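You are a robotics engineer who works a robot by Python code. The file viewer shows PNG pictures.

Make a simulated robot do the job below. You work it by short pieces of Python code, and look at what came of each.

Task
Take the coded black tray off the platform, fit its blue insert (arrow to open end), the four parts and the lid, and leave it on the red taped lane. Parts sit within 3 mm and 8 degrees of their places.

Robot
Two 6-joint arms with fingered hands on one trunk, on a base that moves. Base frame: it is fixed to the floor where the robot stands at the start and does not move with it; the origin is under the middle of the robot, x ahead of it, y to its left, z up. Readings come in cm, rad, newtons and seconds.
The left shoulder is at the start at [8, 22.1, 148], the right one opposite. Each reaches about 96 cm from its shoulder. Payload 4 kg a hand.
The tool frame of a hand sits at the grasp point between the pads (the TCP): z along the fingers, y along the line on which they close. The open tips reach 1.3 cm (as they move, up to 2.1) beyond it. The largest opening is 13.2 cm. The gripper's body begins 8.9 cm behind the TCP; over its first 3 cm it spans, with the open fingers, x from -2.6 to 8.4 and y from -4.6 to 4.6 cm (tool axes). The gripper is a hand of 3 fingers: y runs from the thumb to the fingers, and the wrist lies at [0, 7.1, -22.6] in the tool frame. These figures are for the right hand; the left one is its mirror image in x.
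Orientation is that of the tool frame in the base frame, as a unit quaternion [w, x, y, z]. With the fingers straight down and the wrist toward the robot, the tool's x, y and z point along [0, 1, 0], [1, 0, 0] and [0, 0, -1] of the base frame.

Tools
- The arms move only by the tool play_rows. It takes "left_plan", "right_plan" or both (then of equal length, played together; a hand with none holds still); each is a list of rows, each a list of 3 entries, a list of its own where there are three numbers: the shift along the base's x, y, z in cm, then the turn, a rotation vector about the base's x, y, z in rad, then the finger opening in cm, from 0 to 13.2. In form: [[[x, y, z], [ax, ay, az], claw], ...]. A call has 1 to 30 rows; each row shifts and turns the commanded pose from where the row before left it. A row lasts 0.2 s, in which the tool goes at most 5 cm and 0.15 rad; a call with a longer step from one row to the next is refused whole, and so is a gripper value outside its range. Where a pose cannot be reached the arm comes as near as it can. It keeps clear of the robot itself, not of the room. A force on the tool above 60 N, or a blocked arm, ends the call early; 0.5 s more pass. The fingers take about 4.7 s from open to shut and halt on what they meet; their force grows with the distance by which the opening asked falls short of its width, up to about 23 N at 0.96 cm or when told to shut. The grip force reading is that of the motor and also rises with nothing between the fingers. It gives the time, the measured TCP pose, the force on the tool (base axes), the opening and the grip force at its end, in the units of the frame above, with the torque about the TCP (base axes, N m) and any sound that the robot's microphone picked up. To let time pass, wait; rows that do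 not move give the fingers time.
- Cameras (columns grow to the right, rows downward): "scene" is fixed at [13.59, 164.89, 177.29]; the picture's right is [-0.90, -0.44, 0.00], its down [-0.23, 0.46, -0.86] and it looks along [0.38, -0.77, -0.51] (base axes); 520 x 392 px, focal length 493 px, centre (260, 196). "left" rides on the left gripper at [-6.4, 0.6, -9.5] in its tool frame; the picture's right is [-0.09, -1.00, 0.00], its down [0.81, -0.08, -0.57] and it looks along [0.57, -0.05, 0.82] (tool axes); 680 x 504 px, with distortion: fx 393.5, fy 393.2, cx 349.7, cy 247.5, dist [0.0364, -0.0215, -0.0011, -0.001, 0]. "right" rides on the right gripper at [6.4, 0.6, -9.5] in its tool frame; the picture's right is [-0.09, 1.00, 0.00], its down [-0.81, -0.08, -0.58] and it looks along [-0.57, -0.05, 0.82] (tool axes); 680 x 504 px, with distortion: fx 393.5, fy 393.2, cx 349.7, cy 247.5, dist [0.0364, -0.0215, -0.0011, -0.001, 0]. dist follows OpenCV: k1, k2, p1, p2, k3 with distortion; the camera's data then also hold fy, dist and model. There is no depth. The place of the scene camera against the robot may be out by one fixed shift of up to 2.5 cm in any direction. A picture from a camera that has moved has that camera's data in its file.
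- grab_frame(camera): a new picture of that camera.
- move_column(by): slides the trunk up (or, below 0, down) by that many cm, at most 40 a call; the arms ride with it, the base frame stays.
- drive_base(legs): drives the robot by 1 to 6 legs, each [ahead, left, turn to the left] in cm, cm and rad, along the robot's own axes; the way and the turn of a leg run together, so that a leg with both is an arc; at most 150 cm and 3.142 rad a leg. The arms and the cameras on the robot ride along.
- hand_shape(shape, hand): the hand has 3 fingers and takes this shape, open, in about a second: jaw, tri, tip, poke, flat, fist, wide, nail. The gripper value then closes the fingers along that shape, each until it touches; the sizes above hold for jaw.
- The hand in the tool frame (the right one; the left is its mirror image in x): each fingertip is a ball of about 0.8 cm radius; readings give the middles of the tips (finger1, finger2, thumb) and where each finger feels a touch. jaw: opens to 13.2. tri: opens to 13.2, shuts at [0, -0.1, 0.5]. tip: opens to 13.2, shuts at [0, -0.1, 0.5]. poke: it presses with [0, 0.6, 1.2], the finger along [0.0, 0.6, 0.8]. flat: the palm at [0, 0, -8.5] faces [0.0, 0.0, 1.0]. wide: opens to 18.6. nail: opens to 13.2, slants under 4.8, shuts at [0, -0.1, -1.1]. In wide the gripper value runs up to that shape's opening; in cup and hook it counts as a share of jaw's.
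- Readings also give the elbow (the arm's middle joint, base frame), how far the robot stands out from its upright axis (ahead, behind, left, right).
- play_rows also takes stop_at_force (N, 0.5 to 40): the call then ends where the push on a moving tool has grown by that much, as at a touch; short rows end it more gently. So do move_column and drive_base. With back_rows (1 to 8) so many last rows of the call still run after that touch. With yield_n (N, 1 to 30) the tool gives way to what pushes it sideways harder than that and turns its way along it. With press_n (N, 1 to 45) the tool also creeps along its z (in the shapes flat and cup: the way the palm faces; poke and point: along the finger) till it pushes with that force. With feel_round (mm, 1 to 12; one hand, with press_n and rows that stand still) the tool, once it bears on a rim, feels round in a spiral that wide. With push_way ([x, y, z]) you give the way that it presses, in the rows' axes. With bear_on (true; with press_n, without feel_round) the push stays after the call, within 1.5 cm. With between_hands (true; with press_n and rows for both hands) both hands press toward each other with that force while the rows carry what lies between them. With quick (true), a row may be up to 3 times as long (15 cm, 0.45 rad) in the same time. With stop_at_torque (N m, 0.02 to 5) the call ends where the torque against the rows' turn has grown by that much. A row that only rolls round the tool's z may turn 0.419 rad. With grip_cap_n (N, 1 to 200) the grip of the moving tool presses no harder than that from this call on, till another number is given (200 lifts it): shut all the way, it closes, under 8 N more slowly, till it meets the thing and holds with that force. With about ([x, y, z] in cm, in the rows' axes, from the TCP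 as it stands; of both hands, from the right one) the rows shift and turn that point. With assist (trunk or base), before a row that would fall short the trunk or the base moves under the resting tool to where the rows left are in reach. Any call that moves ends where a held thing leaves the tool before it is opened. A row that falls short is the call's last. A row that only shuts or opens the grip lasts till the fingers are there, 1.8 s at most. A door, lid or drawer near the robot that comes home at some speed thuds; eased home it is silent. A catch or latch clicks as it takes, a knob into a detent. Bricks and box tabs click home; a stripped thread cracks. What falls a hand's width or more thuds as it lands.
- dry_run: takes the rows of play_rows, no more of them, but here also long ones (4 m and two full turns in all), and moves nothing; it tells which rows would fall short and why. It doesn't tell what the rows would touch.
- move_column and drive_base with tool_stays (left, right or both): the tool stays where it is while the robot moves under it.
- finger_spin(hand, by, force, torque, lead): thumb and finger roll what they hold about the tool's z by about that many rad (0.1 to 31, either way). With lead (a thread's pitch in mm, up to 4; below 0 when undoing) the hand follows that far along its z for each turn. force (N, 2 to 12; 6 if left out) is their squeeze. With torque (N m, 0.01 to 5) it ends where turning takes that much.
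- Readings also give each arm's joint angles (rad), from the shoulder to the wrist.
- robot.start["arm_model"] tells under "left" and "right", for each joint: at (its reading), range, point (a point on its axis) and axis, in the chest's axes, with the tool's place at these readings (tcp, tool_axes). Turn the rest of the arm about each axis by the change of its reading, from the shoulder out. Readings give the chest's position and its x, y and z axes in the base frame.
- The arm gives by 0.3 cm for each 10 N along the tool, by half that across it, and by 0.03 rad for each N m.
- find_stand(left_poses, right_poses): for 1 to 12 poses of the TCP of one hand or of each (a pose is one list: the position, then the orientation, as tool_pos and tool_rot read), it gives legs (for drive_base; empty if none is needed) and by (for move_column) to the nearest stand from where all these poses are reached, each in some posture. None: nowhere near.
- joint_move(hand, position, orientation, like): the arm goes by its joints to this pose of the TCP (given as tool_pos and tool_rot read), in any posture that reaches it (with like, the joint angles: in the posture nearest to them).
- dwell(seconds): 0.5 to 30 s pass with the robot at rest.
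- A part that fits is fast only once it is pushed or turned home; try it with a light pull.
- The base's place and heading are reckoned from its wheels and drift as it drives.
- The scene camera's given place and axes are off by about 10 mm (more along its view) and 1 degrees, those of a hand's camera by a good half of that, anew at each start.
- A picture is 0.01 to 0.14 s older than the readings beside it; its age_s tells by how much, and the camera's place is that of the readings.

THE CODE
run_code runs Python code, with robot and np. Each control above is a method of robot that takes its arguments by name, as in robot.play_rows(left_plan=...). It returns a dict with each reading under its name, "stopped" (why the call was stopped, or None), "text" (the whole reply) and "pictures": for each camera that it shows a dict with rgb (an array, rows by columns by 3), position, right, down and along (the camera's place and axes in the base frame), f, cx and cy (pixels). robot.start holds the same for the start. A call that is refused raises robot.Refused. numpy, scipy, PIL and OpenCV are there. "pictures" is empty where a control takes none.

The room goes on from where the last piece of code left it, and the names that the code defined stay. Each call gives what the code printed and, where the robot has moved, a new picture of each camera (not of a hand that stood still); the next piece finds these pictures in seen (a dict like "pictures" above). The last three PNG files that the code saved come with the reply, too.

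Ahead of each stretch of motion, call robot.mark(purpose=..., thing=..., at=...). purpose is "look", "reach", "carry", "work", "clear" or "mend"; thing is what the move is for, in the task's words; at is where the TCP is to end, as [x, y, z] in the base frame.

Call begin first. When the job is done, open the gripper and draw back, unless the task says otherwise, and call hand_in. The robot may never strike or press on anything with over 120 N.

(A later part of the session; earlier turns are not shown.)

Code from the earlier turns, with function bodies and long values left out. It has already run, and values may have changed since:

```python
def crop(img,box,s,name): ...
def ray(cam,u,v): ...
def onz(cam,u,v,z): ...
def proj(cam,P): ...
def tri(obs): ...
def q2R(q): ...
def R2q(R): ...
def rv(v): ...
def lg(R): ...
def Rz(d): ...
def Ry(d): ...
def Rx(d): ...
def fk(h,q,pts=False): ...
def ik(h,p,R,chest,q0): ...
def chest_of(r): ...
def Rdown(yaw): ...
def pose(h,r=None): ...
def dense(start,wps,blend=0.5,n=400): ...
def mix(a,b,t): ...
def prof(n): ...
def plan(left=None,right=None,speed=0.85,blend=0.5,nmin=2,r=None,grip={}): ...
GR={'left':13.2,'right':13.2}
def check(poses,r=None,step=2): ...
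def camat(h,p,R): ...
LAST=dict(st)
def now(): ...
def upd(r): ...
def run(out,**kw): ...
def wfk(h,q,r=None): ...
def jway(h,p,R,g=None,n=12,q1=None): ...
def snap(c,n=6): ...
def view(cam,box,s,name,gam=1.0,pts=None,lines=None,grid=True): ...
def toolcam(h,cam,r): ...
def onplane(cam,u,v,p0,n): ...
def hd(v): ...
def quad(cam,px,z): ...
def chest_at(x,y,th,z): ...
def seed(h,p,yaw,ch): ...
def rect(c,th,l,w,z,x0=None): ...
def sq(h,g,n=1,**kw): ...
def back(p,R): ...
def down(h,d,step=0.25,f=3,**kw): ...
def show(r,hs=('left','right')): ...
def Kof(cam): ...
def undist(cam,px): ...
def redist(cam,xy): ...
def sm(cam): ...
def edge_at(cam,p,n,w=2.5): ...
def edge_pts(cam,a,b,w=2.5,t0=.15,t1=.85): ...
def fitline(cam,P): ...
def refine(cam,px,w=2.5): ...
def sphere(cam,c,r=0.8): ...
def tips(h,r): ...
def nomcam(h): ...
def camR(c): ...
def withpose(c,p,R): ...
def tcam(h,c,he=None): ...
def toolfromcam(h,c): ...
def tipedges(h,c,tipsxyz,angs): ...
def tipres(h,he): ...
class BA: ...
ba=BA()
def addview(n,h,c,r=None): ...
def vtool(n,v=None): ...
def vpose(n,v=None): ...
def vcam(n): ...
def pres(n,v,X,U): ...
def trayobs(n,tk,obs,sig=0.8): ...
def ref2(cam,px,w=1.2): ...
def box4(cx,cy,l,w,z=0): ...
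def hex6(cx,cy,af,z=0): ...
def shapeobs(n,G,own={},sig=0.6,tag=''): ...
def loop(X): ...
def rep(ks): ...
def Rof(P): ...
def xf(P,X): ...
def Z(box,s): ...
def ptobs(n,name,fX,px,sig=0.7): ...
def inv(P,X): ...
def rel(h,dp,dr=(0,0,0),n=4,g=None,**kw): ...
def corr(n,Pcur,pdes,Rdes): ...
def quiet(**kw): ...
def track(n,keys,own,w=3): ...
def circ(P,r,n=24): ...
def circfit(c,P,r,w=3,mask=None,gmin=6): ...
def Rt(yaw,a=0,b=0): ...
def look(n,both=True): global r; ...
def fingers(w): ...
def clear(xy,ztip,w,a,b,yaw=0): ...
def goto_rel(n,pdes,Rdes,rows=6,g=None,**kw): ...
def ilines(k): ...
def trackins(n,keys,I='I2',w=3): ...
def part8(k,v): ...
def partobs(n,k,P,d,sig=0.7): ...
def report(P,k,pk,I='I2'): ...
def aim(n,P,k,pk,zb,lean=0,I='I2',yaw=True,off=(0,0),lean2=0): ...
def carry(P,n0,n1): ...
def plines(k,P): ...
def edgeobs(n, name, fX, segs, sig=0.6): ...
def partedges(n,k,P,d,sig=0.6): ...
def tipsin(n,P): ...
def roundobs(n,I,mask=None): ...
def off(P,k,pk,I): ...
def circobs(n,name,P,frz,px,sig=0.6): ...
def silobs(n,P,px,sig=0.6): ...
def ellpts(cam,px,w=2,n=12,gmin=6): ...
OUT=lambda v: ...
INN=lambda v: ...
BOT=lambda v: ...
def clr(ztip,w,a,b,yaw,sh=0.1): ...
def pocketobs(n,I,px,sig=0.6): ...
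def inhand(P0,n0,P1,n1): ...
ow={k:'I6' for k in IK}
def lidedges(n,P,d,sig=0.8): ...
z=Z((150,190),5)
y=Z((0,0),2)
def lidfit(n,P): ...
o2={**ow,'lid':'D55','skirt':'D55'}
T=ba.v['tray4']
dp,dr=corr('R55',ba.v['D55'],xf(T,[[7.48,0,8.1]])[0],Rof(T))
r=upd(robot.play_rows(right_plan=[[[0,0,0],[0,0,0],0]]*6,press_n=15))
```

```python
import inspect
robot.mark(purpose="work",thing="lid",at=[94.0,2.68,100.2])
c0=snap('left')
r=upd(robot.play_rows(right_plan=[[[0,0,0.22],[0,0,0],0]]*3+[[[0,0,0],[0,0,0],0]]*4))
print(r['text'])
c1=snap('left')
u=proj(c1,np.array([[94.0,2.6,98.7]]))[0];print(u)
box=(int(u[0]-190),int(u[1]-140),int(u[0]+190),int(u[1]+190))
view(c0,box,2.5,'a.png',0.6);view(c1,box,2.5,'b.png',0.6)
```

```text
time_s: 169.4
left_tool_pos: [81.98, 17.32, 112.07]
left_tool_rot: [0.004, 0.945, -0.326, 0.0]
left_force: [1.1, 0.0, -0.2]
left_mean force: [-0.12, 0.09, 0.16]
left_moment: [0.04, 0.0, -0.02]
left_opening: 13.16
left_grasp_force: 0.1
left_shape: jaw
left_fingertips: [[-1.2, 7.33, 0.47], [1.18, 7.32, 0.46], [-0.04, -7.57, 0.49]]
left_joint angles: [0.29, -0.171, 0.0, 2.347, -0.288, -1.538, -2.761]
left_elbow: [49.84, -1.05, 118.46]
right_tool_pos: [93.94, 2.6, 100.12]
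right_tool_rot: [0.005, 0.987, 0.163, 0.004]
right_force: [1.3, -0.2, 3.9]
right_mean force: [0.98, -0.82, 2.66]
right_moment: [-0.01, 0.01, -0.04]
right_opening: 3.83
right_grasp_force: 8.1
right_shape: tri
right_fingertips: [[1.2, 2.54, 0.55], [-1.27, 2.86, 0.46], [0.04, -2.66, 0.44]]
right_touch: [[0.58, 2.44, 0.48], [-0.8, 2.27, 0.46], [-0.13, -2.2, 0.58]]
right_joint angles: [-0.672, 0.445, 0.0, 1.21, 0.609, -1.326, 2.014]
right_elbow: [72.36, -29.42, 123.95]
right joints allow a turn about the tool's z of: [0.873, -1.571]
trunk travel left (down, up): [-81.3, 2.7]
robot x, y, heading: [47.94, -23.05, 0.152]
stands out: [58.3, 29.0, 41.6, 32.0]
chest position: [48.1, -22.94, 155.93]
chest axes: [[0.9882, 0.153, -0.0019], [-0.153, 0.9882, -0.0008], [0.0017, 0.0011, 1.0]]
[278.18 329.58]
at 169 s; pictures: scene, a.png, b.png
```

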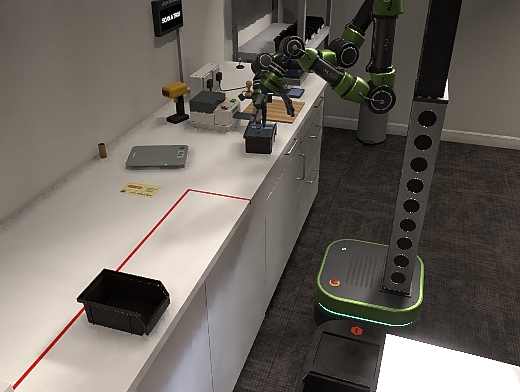

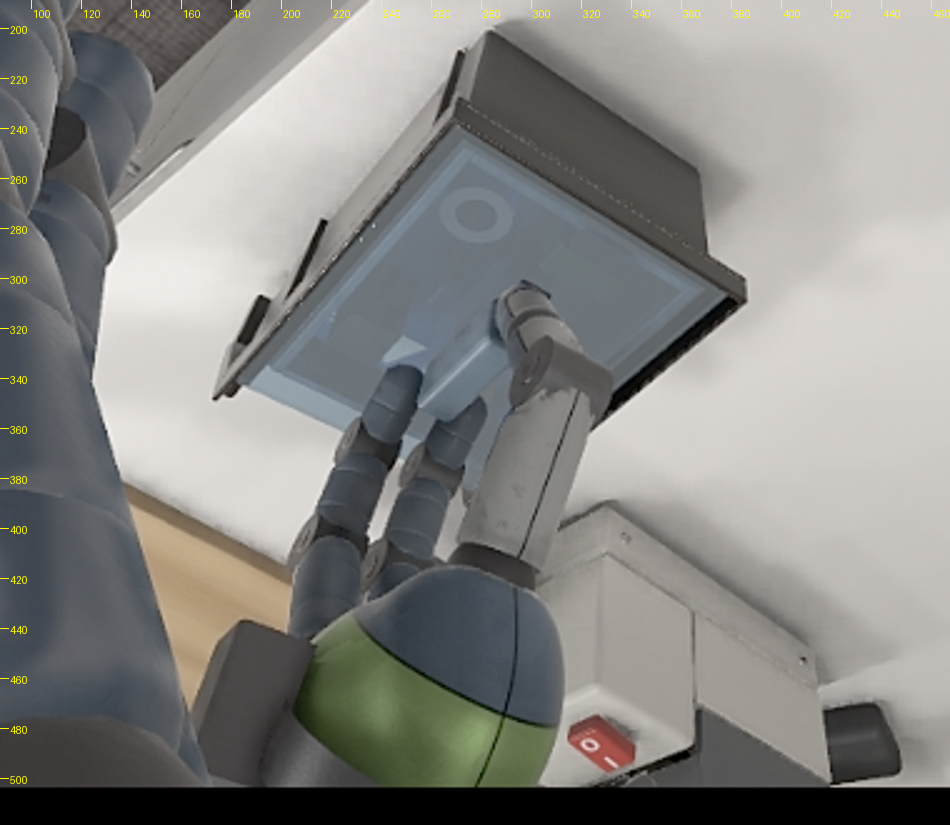

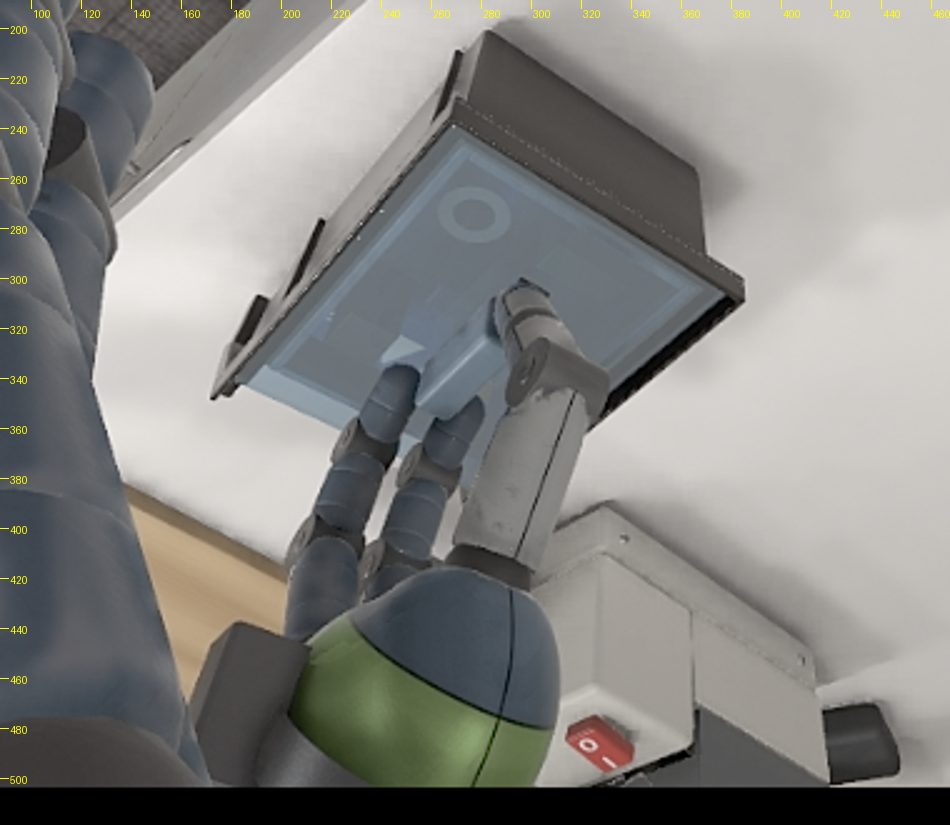

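```python
r=upd(robot.play_rows(right_plan=[[[0,0,0.22],[0,0,0],0]]*2+[[[0,0,0],[0,0,0],0]]*4))
print(r['right_tool_pos'],r['right_mean force'],r['right_opening'],r['stopped'],r.get('sound'))
c2=snap('left')
view(c2,box,2.5,'b.png',0.6)
```

```text
[93.83, 2.6, 100.47] [0.22, -0.71, -0.78] 3.81 None None
at 171 s; pictures: scene, right, b.png
```

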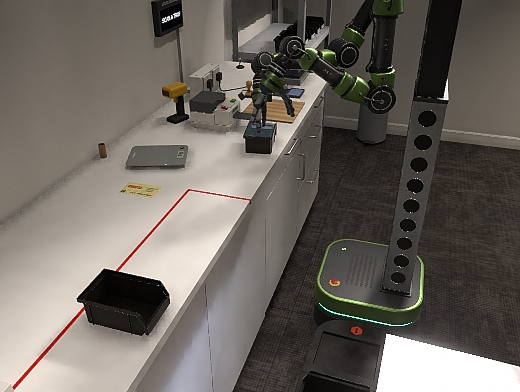

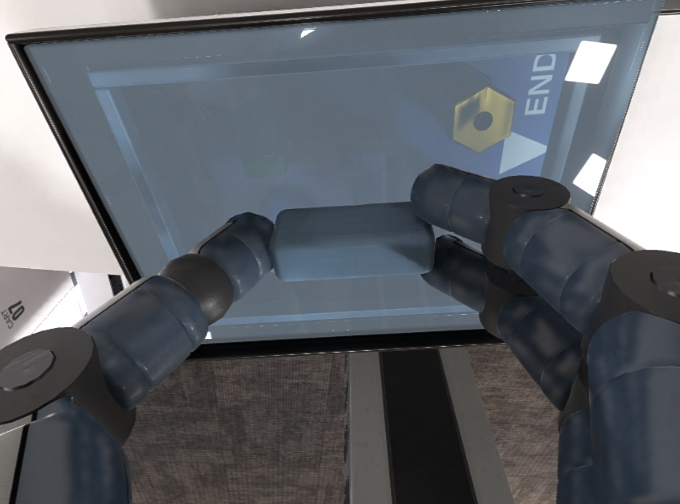

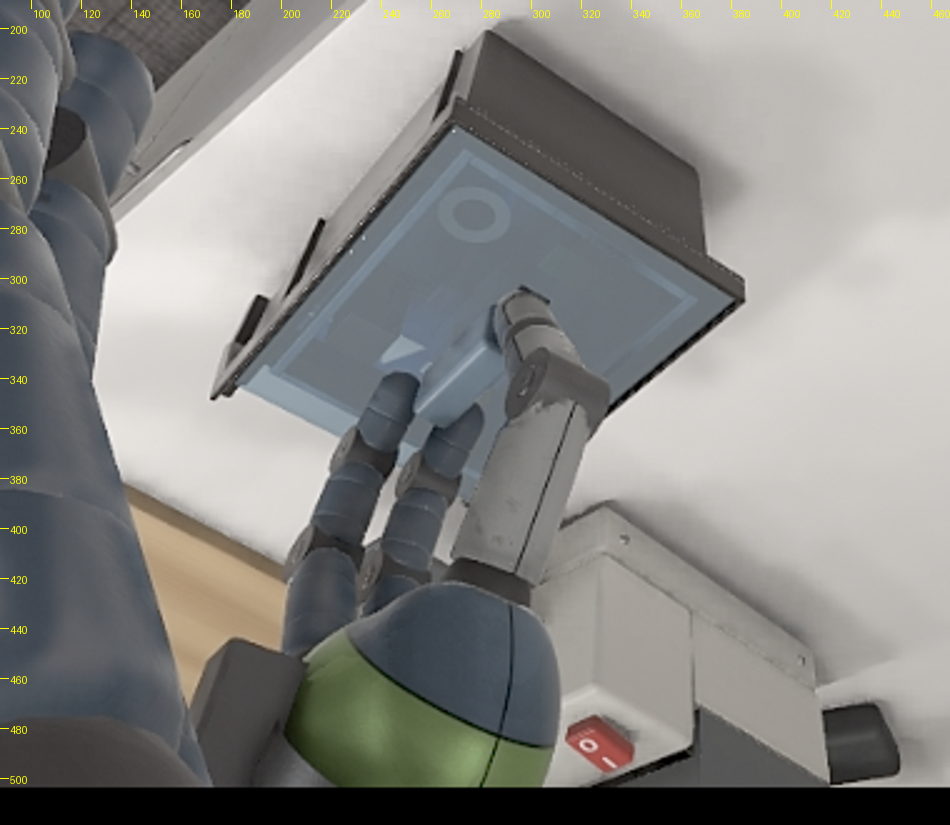

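```python
robot.mark(purpose="work",thing="lid",at=[94.0,2.68,99.95])
r=upd(robot.play_rows(right_plan=[[[0,0,-0.22],[0,0,0],0]]*3+[[[0,0,0],[0,0,0],0]]*2))
print(r['right_tool_pos'],r['right_mean force'],r['right_opening'],r['stopped'])
if r['right_tool_pos'][2]<100.22:
    r=upd(robot.play_rows(right_plan=[[[0,0,0],[0,0,0],0]]*8,press_n=30))
    print(r['text'])
c3=snap('left');view(c3,box,2.5,'b.png',0.6)
```

```text
[93.86, 2.63, 100.22] [-0.51, -0.76, 6.07] 3.83 None
at 172 s; pictures: scene, right, b.png
```

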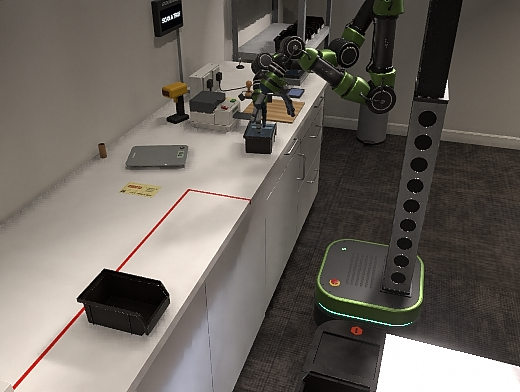

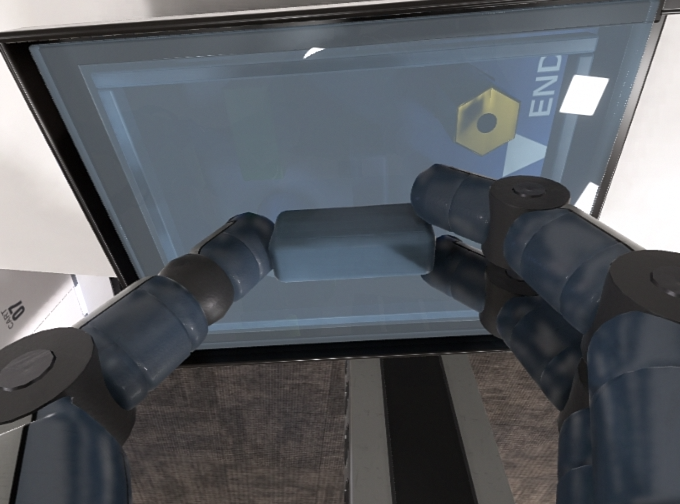

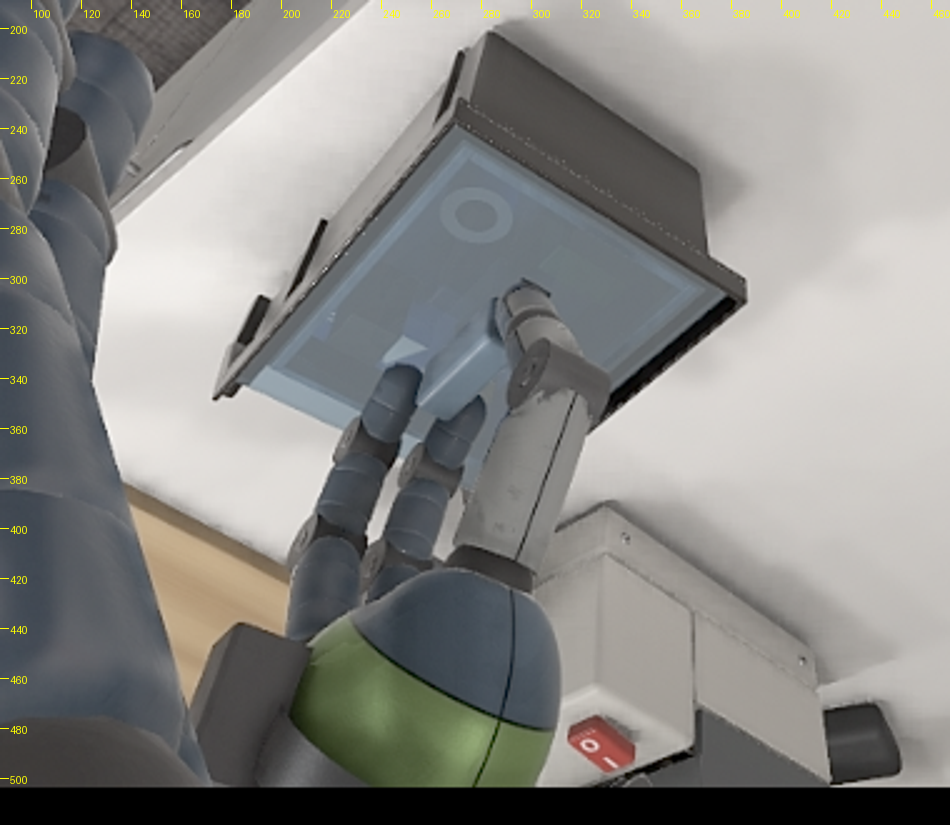

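```python
r=upd(robot.play_rows(right_plan=[[[0,0,0],[0,0,0],0]]*8,press_n=28))
print(r['text'])
c4=snap('left');view(c4,box,2.5,'b.png',0.6)
```

```text
time_s: 173.7
left_tool_pos: [81.63, 17.15, 112.12]
left_tool_rot: [0.003, 0.946, -0.325, 0.001]
left_force: [-0.1, -0.8, -0.5]
left_mean force: [-0.04, -0.24, -0.3]
left_moment: [0.01, 0.0, -0.03]
left_opening: 13.16
left_grasp_force: 0.0
left_shape: jaw
left_fingertips: [[-1.2, 7.33, 0.47], [1.18, 7.32, 0.46], [-0.04, -7.57, 0.49]]
left_joint angles: [0.288, -0.169, 0.0, 2.342, -0.288, -1.536, -2.761]
left_elbow: [50.16, -1.34, 118.22]
right_tool_pos: [93.92, 2.79, 100.02]
right_tool_rot: [0.002, 0.986, 0.164, 0.004]
right_force: [-2.8, -3.3, 28.9]
right_mean force: [-3.07, -2.37, 23.43]
right_moment: [-0.2, 0.15, 0.04]
right_opening: 4.12
right_grasp_force: 7.5
right_shape: tri
right_fingertips: [[1.2, 2.59, 0.43], [-1.17, 2.87, 0.37], [0.01, -2.64, 0.34]]
right_touch: [[0.72, 2.46, 0.93], [-1.14, 2.64, 1.05], [-0.23, -2.46, 1.05]]
right_joint angles: [-0.672, 0.454, 0.0, 1.187, 0.616, -1.314, 2.004]
right_elbow: [72.7, -29.26, 123.92]
right joints allow a turn about the tool's z of: [0.873, -1.396]
trunk travel left (down, up): [-81.3, 2.7]
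robot x, y, heading: [47.94, -23.05, 0.152]
stands out: [58.3, 29.0, 41.4, 32.2]
chest position: [47.74, -22.89, 155.97]
chest axes: [[0.9882, 0.153, 0.0008], [-0.153, 0.9882, 0.0001], [-0.0008, -0.0002, 1.0]]
at 174 s; pictures: scene, right, b.png
```

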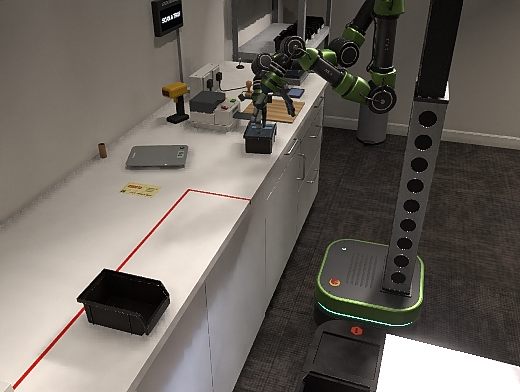

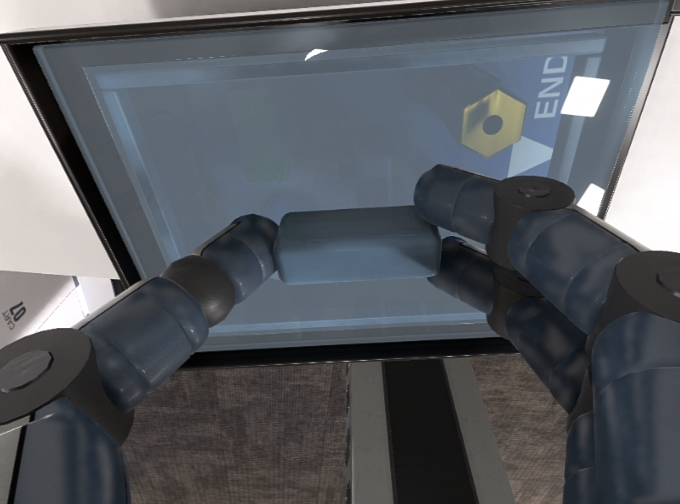

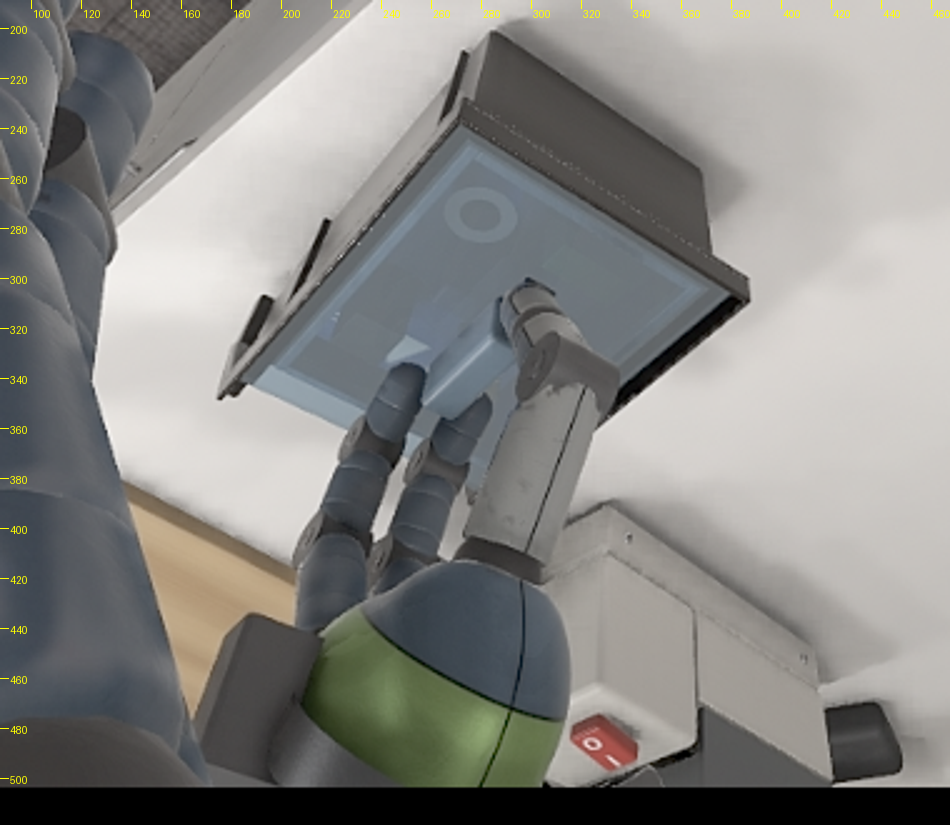

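```python
robot.mark(purpose="clear",thing="lid",at=[93.9,2.7,106.5])
r=upd(robot.play_rows(right_plan=[[[0,0,0.3],[0,0,0],0]]*4))
print(r['right_tool_pos'],r['right_force'],r['right_opening'],r['stopped'])
r=upd(robot.play_rows(right_plan=[[[0,0,0.15],[0,0,0],4.3],[[0,0,0.2],[0,0,0],4.7],[[0,0,0.2],[0,0,0],5.1],[[0,0,0.2],[0,0,0],5.5],[[0,0,0],[0,0,0],5.8]]));GR['right']=5.8
print(r['right_tool_pos'],r['right_force'],r['right_opening'],r['stopped'],r.get('right_touch'))
if r['right_opening']>5.2:
    r=rel('right',[0,0,6.2],n=5)
look(59)
view(vcam('L59'),box,2.5,'b.png',0.6)
```

```text
[93.78, 2.66, 100.14] [-0.6, 0.8, 5.4] 4.03 None
[93.86, 2.59, 100.48] [0.7, -0.3, -0.1] 5.71 None None
t 177.6 stopped 
  right [93.85, 2.69, 106.77] yaw -71.2 z [0.01, -0.009, -1.0] F [-0.2, 0.1, 0.2] M [-0.02, 0.0, 0.0] open 5.77 gf 0.1
at 178 s; pictures: scene, right, b.png
```

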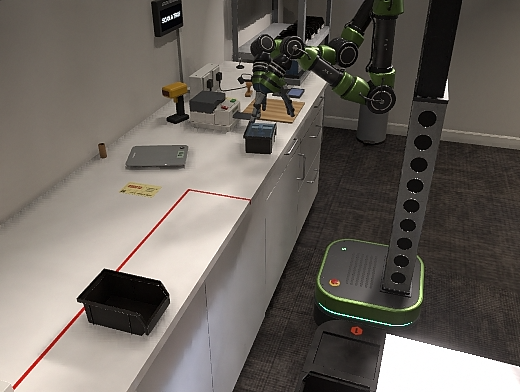

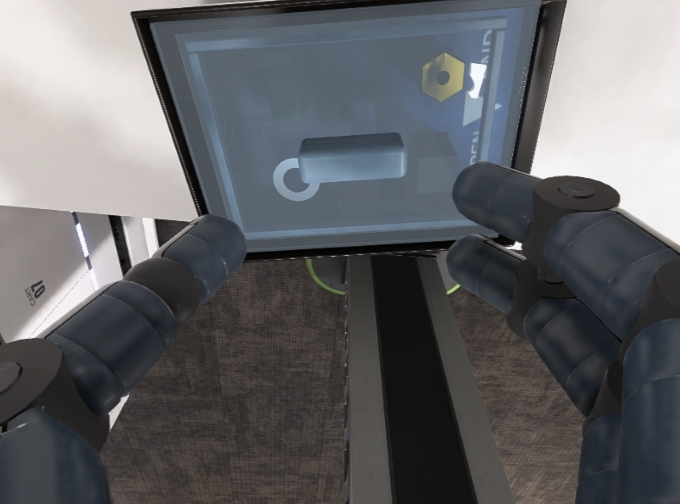

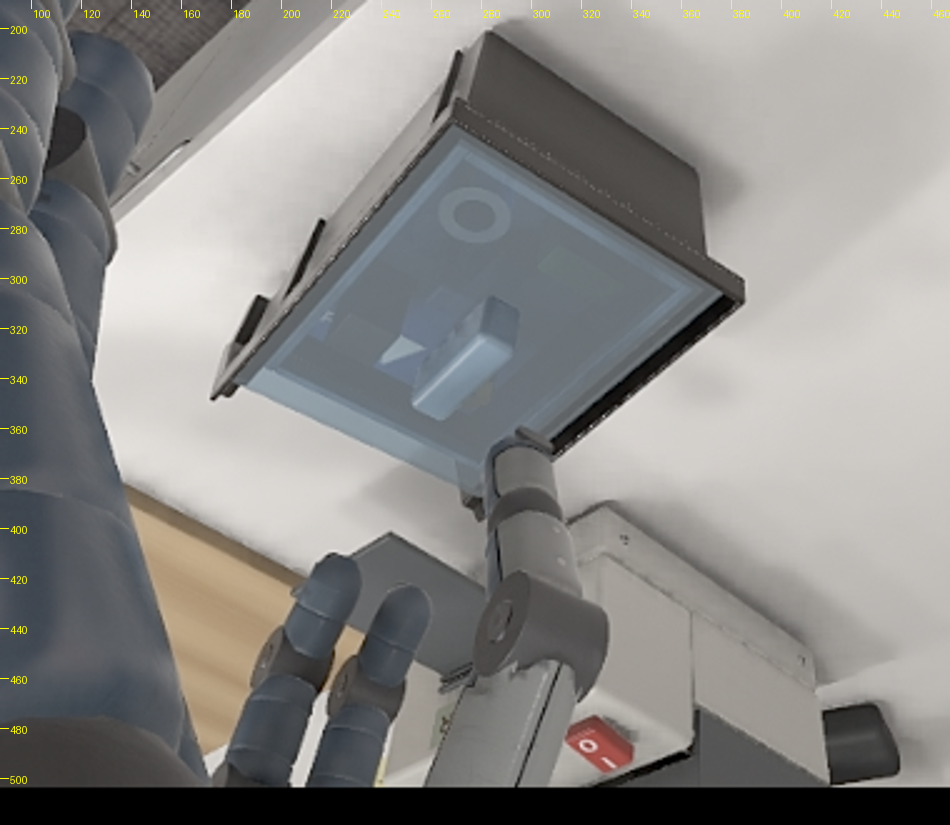

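```python
T4=ba.v['tray4'];print(T4)
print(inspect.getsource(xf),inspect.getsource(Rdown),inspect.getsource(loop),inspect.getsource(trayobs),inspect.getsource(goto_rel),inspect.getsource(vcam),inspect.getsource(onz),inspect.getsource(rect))
def box3(x0,x1,y0,y1,z): return np.array([[x0,y0,z],[x1,y0,z],[x1,y1,z],[x0,y1,z],[x0,y0,z]])
Ls=[xf(T4,box3(0,15.2,-5.55,5.55,7.8)),xf(T4,box3(7.48-2.15,7.48+2.15,-.65,.65,9.15))]
view(vcam('L59'),(150,180,410,420),4,'a.png',0.6,lines=Ls)
view(vcam('R59'),(110,0,590,290),2.2,'b.png',0.6,lines=Ls)
```

```text
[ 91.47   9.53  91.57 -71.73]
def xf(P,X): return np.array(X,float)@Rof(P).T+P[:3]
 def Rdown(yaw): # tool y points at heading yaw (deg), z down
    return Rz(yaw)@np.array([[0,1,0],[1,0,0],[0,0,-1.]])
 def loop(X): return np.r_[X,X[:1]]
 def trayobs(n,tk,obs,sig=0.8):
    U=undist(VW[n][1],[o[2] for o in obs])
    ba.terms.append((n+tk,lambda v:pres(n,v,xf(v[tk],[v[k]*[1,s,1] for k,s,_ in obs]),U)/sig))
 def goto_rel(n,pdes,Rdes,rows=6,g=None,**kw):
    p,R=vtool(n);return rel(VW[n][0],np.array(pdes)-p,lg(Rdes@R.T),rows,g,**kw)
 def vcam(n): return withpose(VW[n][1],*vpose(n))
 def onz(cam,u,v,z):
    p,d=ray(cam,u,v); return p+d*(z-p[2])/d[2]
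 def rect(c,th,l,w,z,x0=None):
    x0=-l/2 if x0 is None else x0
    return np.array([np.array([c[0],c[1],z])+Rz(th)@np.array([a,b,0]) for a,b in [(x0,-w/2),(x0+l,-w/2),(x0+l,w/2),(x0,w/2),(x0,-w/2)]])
at 178 s; pictures: a.png, b.png
```

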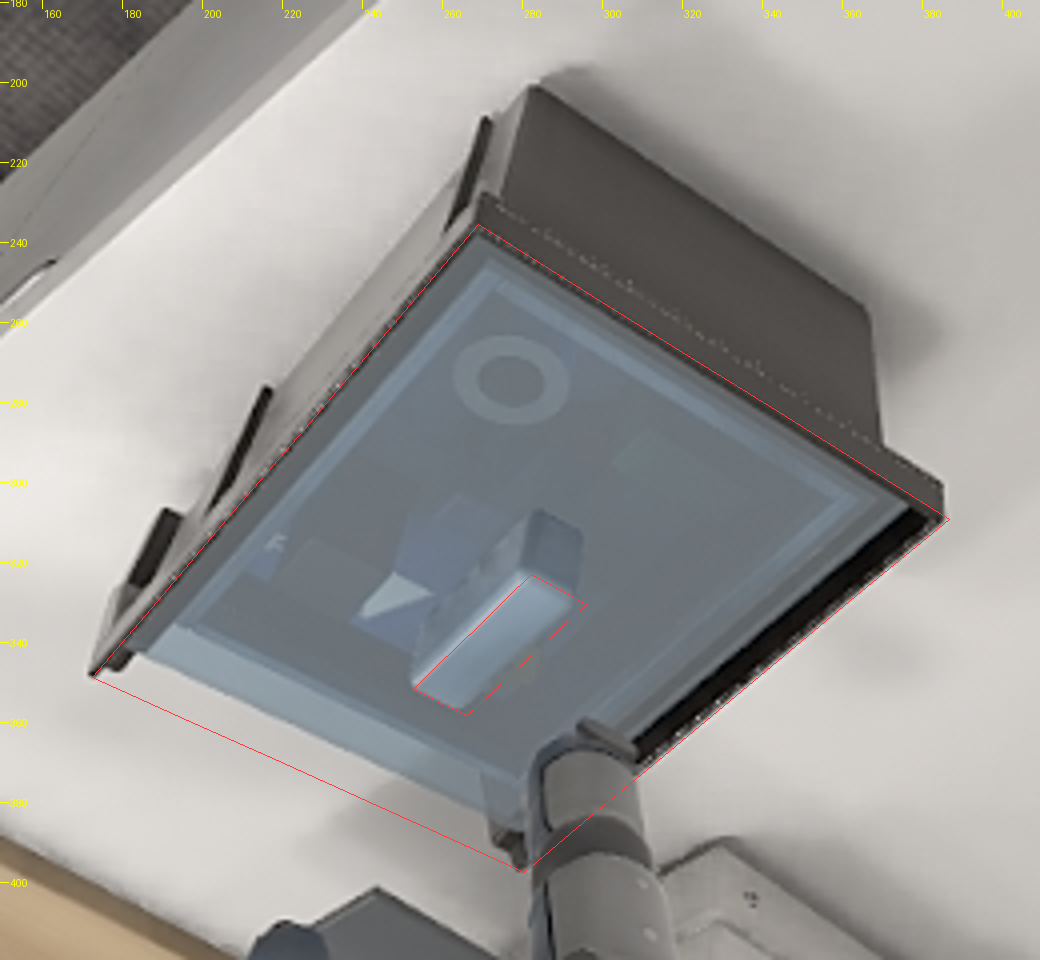

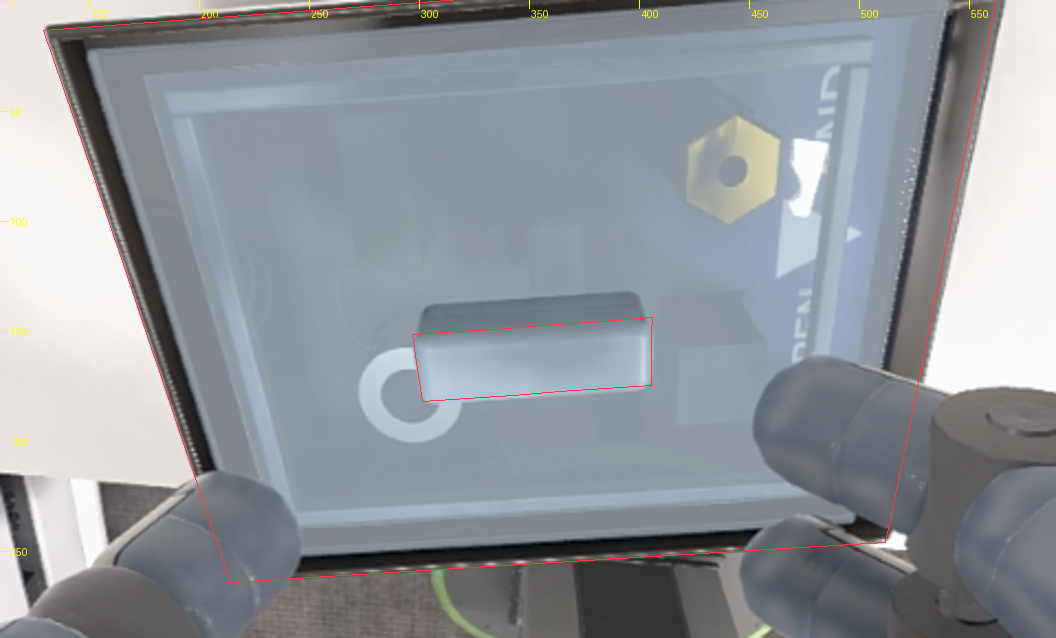

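```python
G=xf(T4,[8.4,0,0]);print(G)
RG=Rdown(T4[3]-90)
o,ps=plan(left=[([G[0]-2,G[1]+3,108],Rdown(-157)),([G[0],G[1],103.0],RG)],right=[([93.5,-4,110],Rdown(-74)),([86,-34,112],Rdown(-85))])
check(ps);print(robot.dry_run(**o)['text'])
for a,b in zip(ps['left'],ps['right']): print(a[0],b[0],round(np.linalg.norm(a[0]-b[0]),1))
```

```text
[94.1   1.55 91.57]
left 12 rows; margins 0.23 0.24 0.23 0.21 0.18 0.19 0.20 0.20 q [-0.17 -0.06  0.    1.95 -0.23 -1.23 -2.8 ]
right 12 rows; margins 0.53 0.47 0.33 0.24 0.15 0.05 X0.1 X0.1 q [ 0.06 -0.17  0.    2.34  0.79 -2.01  1.99]
every row is in reach
left fingertips at the last pose, as now bent (base frame): [[86.8, 0.2, 102.6], [87.6, -2.0, 102.6], [101.3, 3.8, 102.6]]
right fingertips at the last pose, as now bent (base frame): [[87.5, -37.7, 111.5], [85.1, -37.8, 111.5], [85.7, -30.4, 111.6]]
[ 81.87  17.34 111.94] [ 93.85   2.69 106.77] 19.6
[ 82.16  16.98 111.83] [ 93.81   1.97 107.12] 19.6
[ 83.03  15.88 111.49] [ 93.7   -0.19 108.16] 19.6
[ 84.49  14.07 110.93] [ 93.35  -3.85 109.6 ] 20.0
[ 85.95  12.25 110.37] [ 92.59  -7.65 110.24] 21.0
[ 87.4   10.43 109.81] [ 91.62 -11.52 110.5 ] 22.4
[ 88.86   8.61 109.25] [ 90.65 -15.4  110.76] 24.1
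[ 90.31   6.79 108.69] [ 89.68 -19.27 111.02] 26.2
[ 91.62   5.11 107.83] [ 88.71 -23.15 111.28] 28.6
[ 92.67   3.69 106.43] [ 87.74 -27.02 111.53] 31.5
[ 93.48   2.49 104.56] [ 86.78 -30.9  111.79] 34.8
[ 93.95   1.79 103.39] [ 86.19 -33.22 111.95] 36.9
[ 94.1    1.55 103.  ] [ 86. -34. 112.] 37.6
at 178 s; pictures: scene
```

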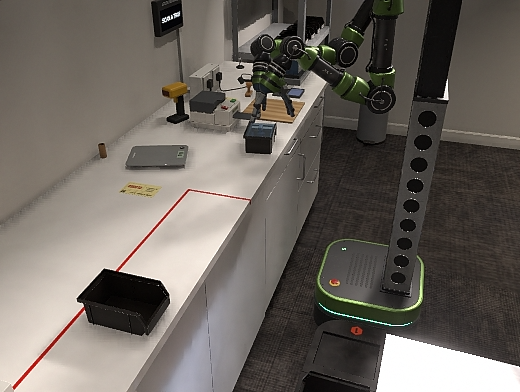

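```python
o,ps=plan(left=[([G[0]-2,G[1]+3,108],Rdown(-157)),([G[0],G[1],103.0],RG)],right=[([94.3,-4,109.5],Rdown(-76)),([98,-32,110],Rdown(-100))])
check(ps);d=robot.dry_run(**o)['text'];print(d)
if d.startswith('every row'):
    robot.mark(purpose="reach",thing="coded black tray",at=[float(G[0]),float(G[1]),98.15])
    r=run(o)
    look(60,both=True)
    view(vcam('L60'),(0,0,680,504),1.5,'a.png',0.6,lines=Ls)
    print(r['left_fingertips'])
```

```text
left 11 rows; margins 0.23 0.24 0.23 0.20 0.18 0.20 0.20 q [-0.17 -0.06  0.    1.95 -0.23 -1.23 -2.8 ]
right 11 rows; margins 0.53 0.48 0.38 0.32 0.27 0.22 0.22 q [ 0.03  0.08  0.    2.01  0.68 -1.79  2.13]
every row is in reach
left fingertips at the last pose, as now bent (base frame): [[86.8, 0.2, 102.5], [87.6, -2.0, 102.5], [101.3, 3.8, 102.6]]
right fingertips at the last pose, as now bent (base frame): [[98.5, -36.0, 109.5], [96.2, -35.4, 109.5], [98.7, -28.4, 109.6]]
t 180.3 stopped 
  left [94.19, 1.51, 103.09] yaw -161.6 z [-0.002, -0.003, -1.0] F [0.1, -0.9, 0.2] M [-0.03, -0.01, -0.01] open 13.16 gf 0.1
  right [98.0, -32.44, 110.51] yaw -100.1 z [-0.001, -0.006, -1.0] F [0.8, 0.5, -0.8] M [0.04, 0.01, 0.03] open 5.77 gf 0.1
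[[-1.2, 7.33, 0.47], [1.18, 7.32, 0.46], [-0.04, -7.57, 0.49]]
at 180 s; pictures: scene, right, left, a.png
```

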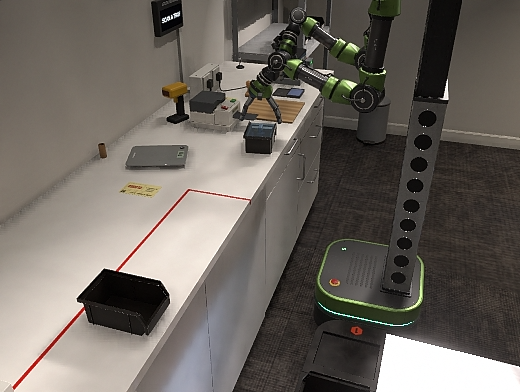

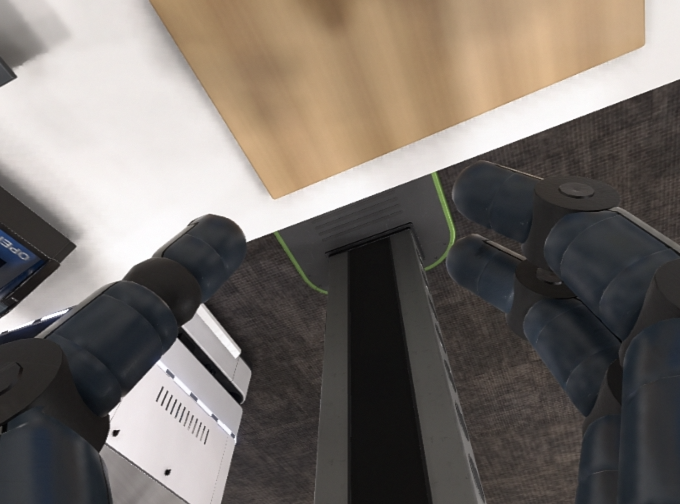

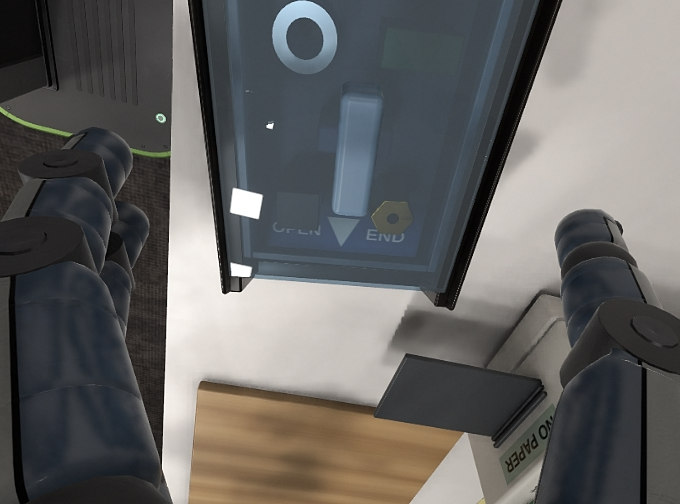

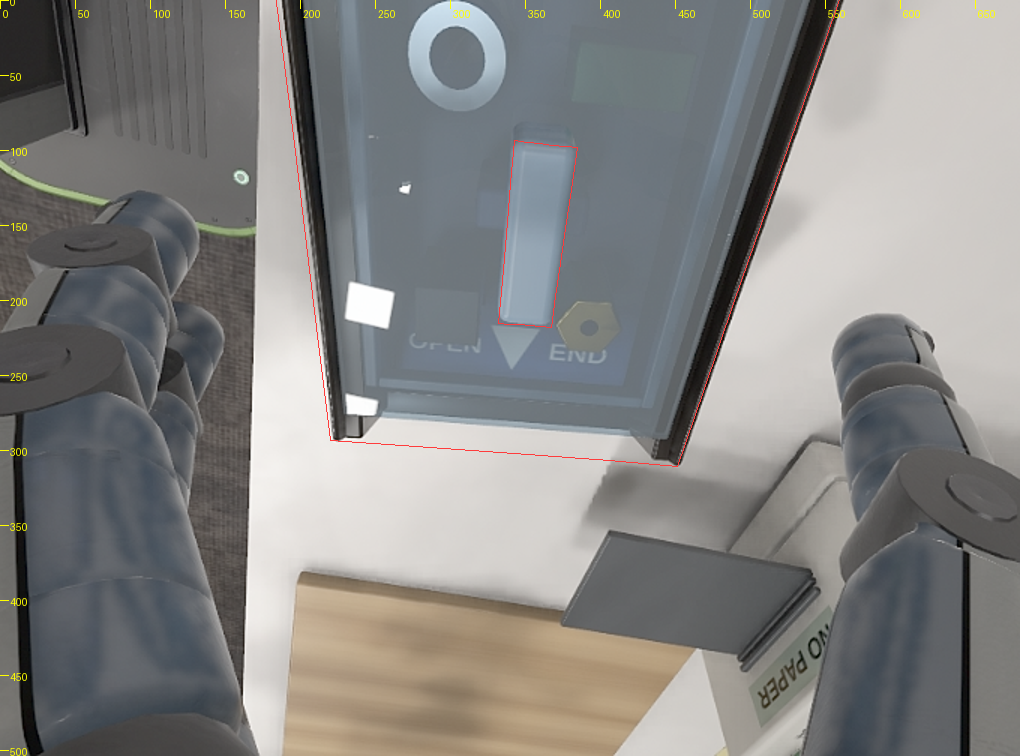

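```python
p=np.array(LAST['left_tool_pos'])
r=rel('left',[0,0.03,98.15-p[2]],n=7,stop_at_force=5)
if not r['stopped']:
    r=sq('left',9.8,2,grip_cap_n=21)
    print(r.get('left_touch'))
```

```text
t 182.9 stopped 
  left [94.13, 1.49, 98.2] yaw -161.6 z [-0.002, -0.003, -1.0] F [0.4, 0.3, -0.1] M [0.01, 0.0, 0.0] open 13.16 gf 0.0
t 184.8 stopped 
  left [94.2, 1.43, 98.18] yaw -161.7 z [0.002, -0.001, -1.0] F [0.5, 0.3, 0.3] M [0.05, -0.04, 0.01] open 10.69 gf 20.9
   left_mean force [0.02, -0.02, -0.04]
   left_touch [[-1.23, 5.68, -0.09], [1.21, 5.67, -0.1], [0.05, -5.46, -0.46]]
   right_mean force [-0.04, 0.16, 0.2]
  tips [[-1.17, 6.11, 0.57], [1.24, 6.13, 0.51], [-0.01, -6.14, 0.53]]
[[-1.23, 5.68, -0.09], [1.21, 5.67, -0.1], [0.05, -5.46, -0.46]]
at 185 s; pictures: scene, left
```

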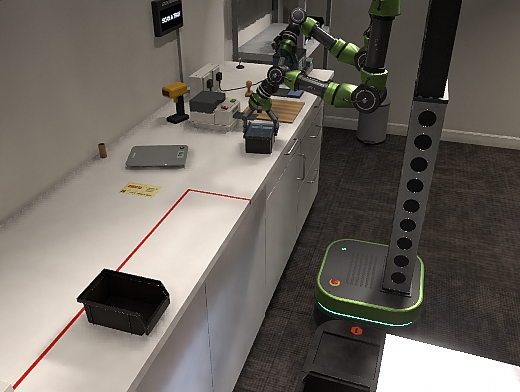

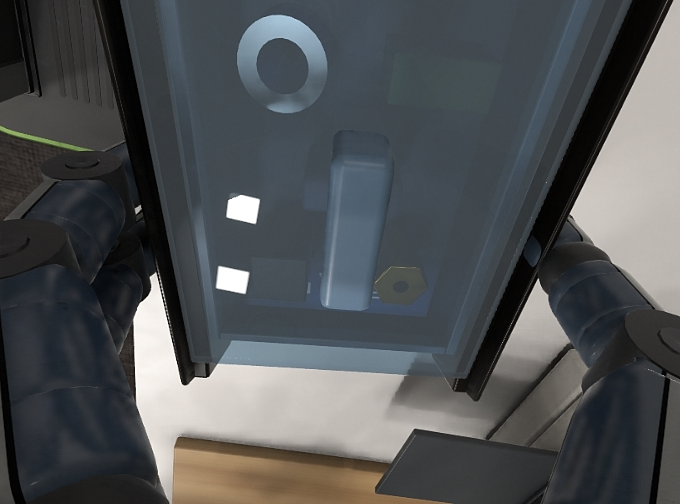

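```python
cg=snap('left');LG=dict(LAST)
robot.mark(purpose="carry",thing="coded black tray",at=[87.5,56,98.15])
r=rel('left',[0,0,3.5],n=6)
print(r['left_fingertips'],r.get('left_touch'))
ch=snap('left')
from PIL import Image
a=np.stack([cg['rgb'].mean(2),ch['rgb'].mean(2),ch['rgb'].mean(2)],2)
Image.fromarray((255*(a/255)**0.6).astype(np.uint8)).resize((1020,756)).save('a.png')
sc=snap('scene')
view(sc,(0,100,330,392),3,'b.png',1.0,lines=[[[78.7,39.7,91.56],[100.5,43.5,91.56]],[[78.7,39.7,91.56],[66.4,117.6,91.56]]])
```

```text
t 187.3 stopped 
  left [94.09, 1.23, 101.64] yaw -161.6 z [-0.001, -0.002, -1.0] F [0.6, -0.3, -5.7] M [0.0, -0.02, 0.05] open 10.7 gf 21.5
   left_touch [[-1.14, 5.7, -0.11], [1.18, 5.64, -0.08], [0.02, -5.59, -0.37]]
[[-1.17, 6.11, 0.57], [1.24, 6.13, 0.51], [-0.01, -6.14, 0.53]] [[-1.14, 5.7, -0.11], [1.18, 5.64, -0.08], [0.02, -5.59, -0.37]]
at 187 s; pictures: scene, left, a.png, b.png
```

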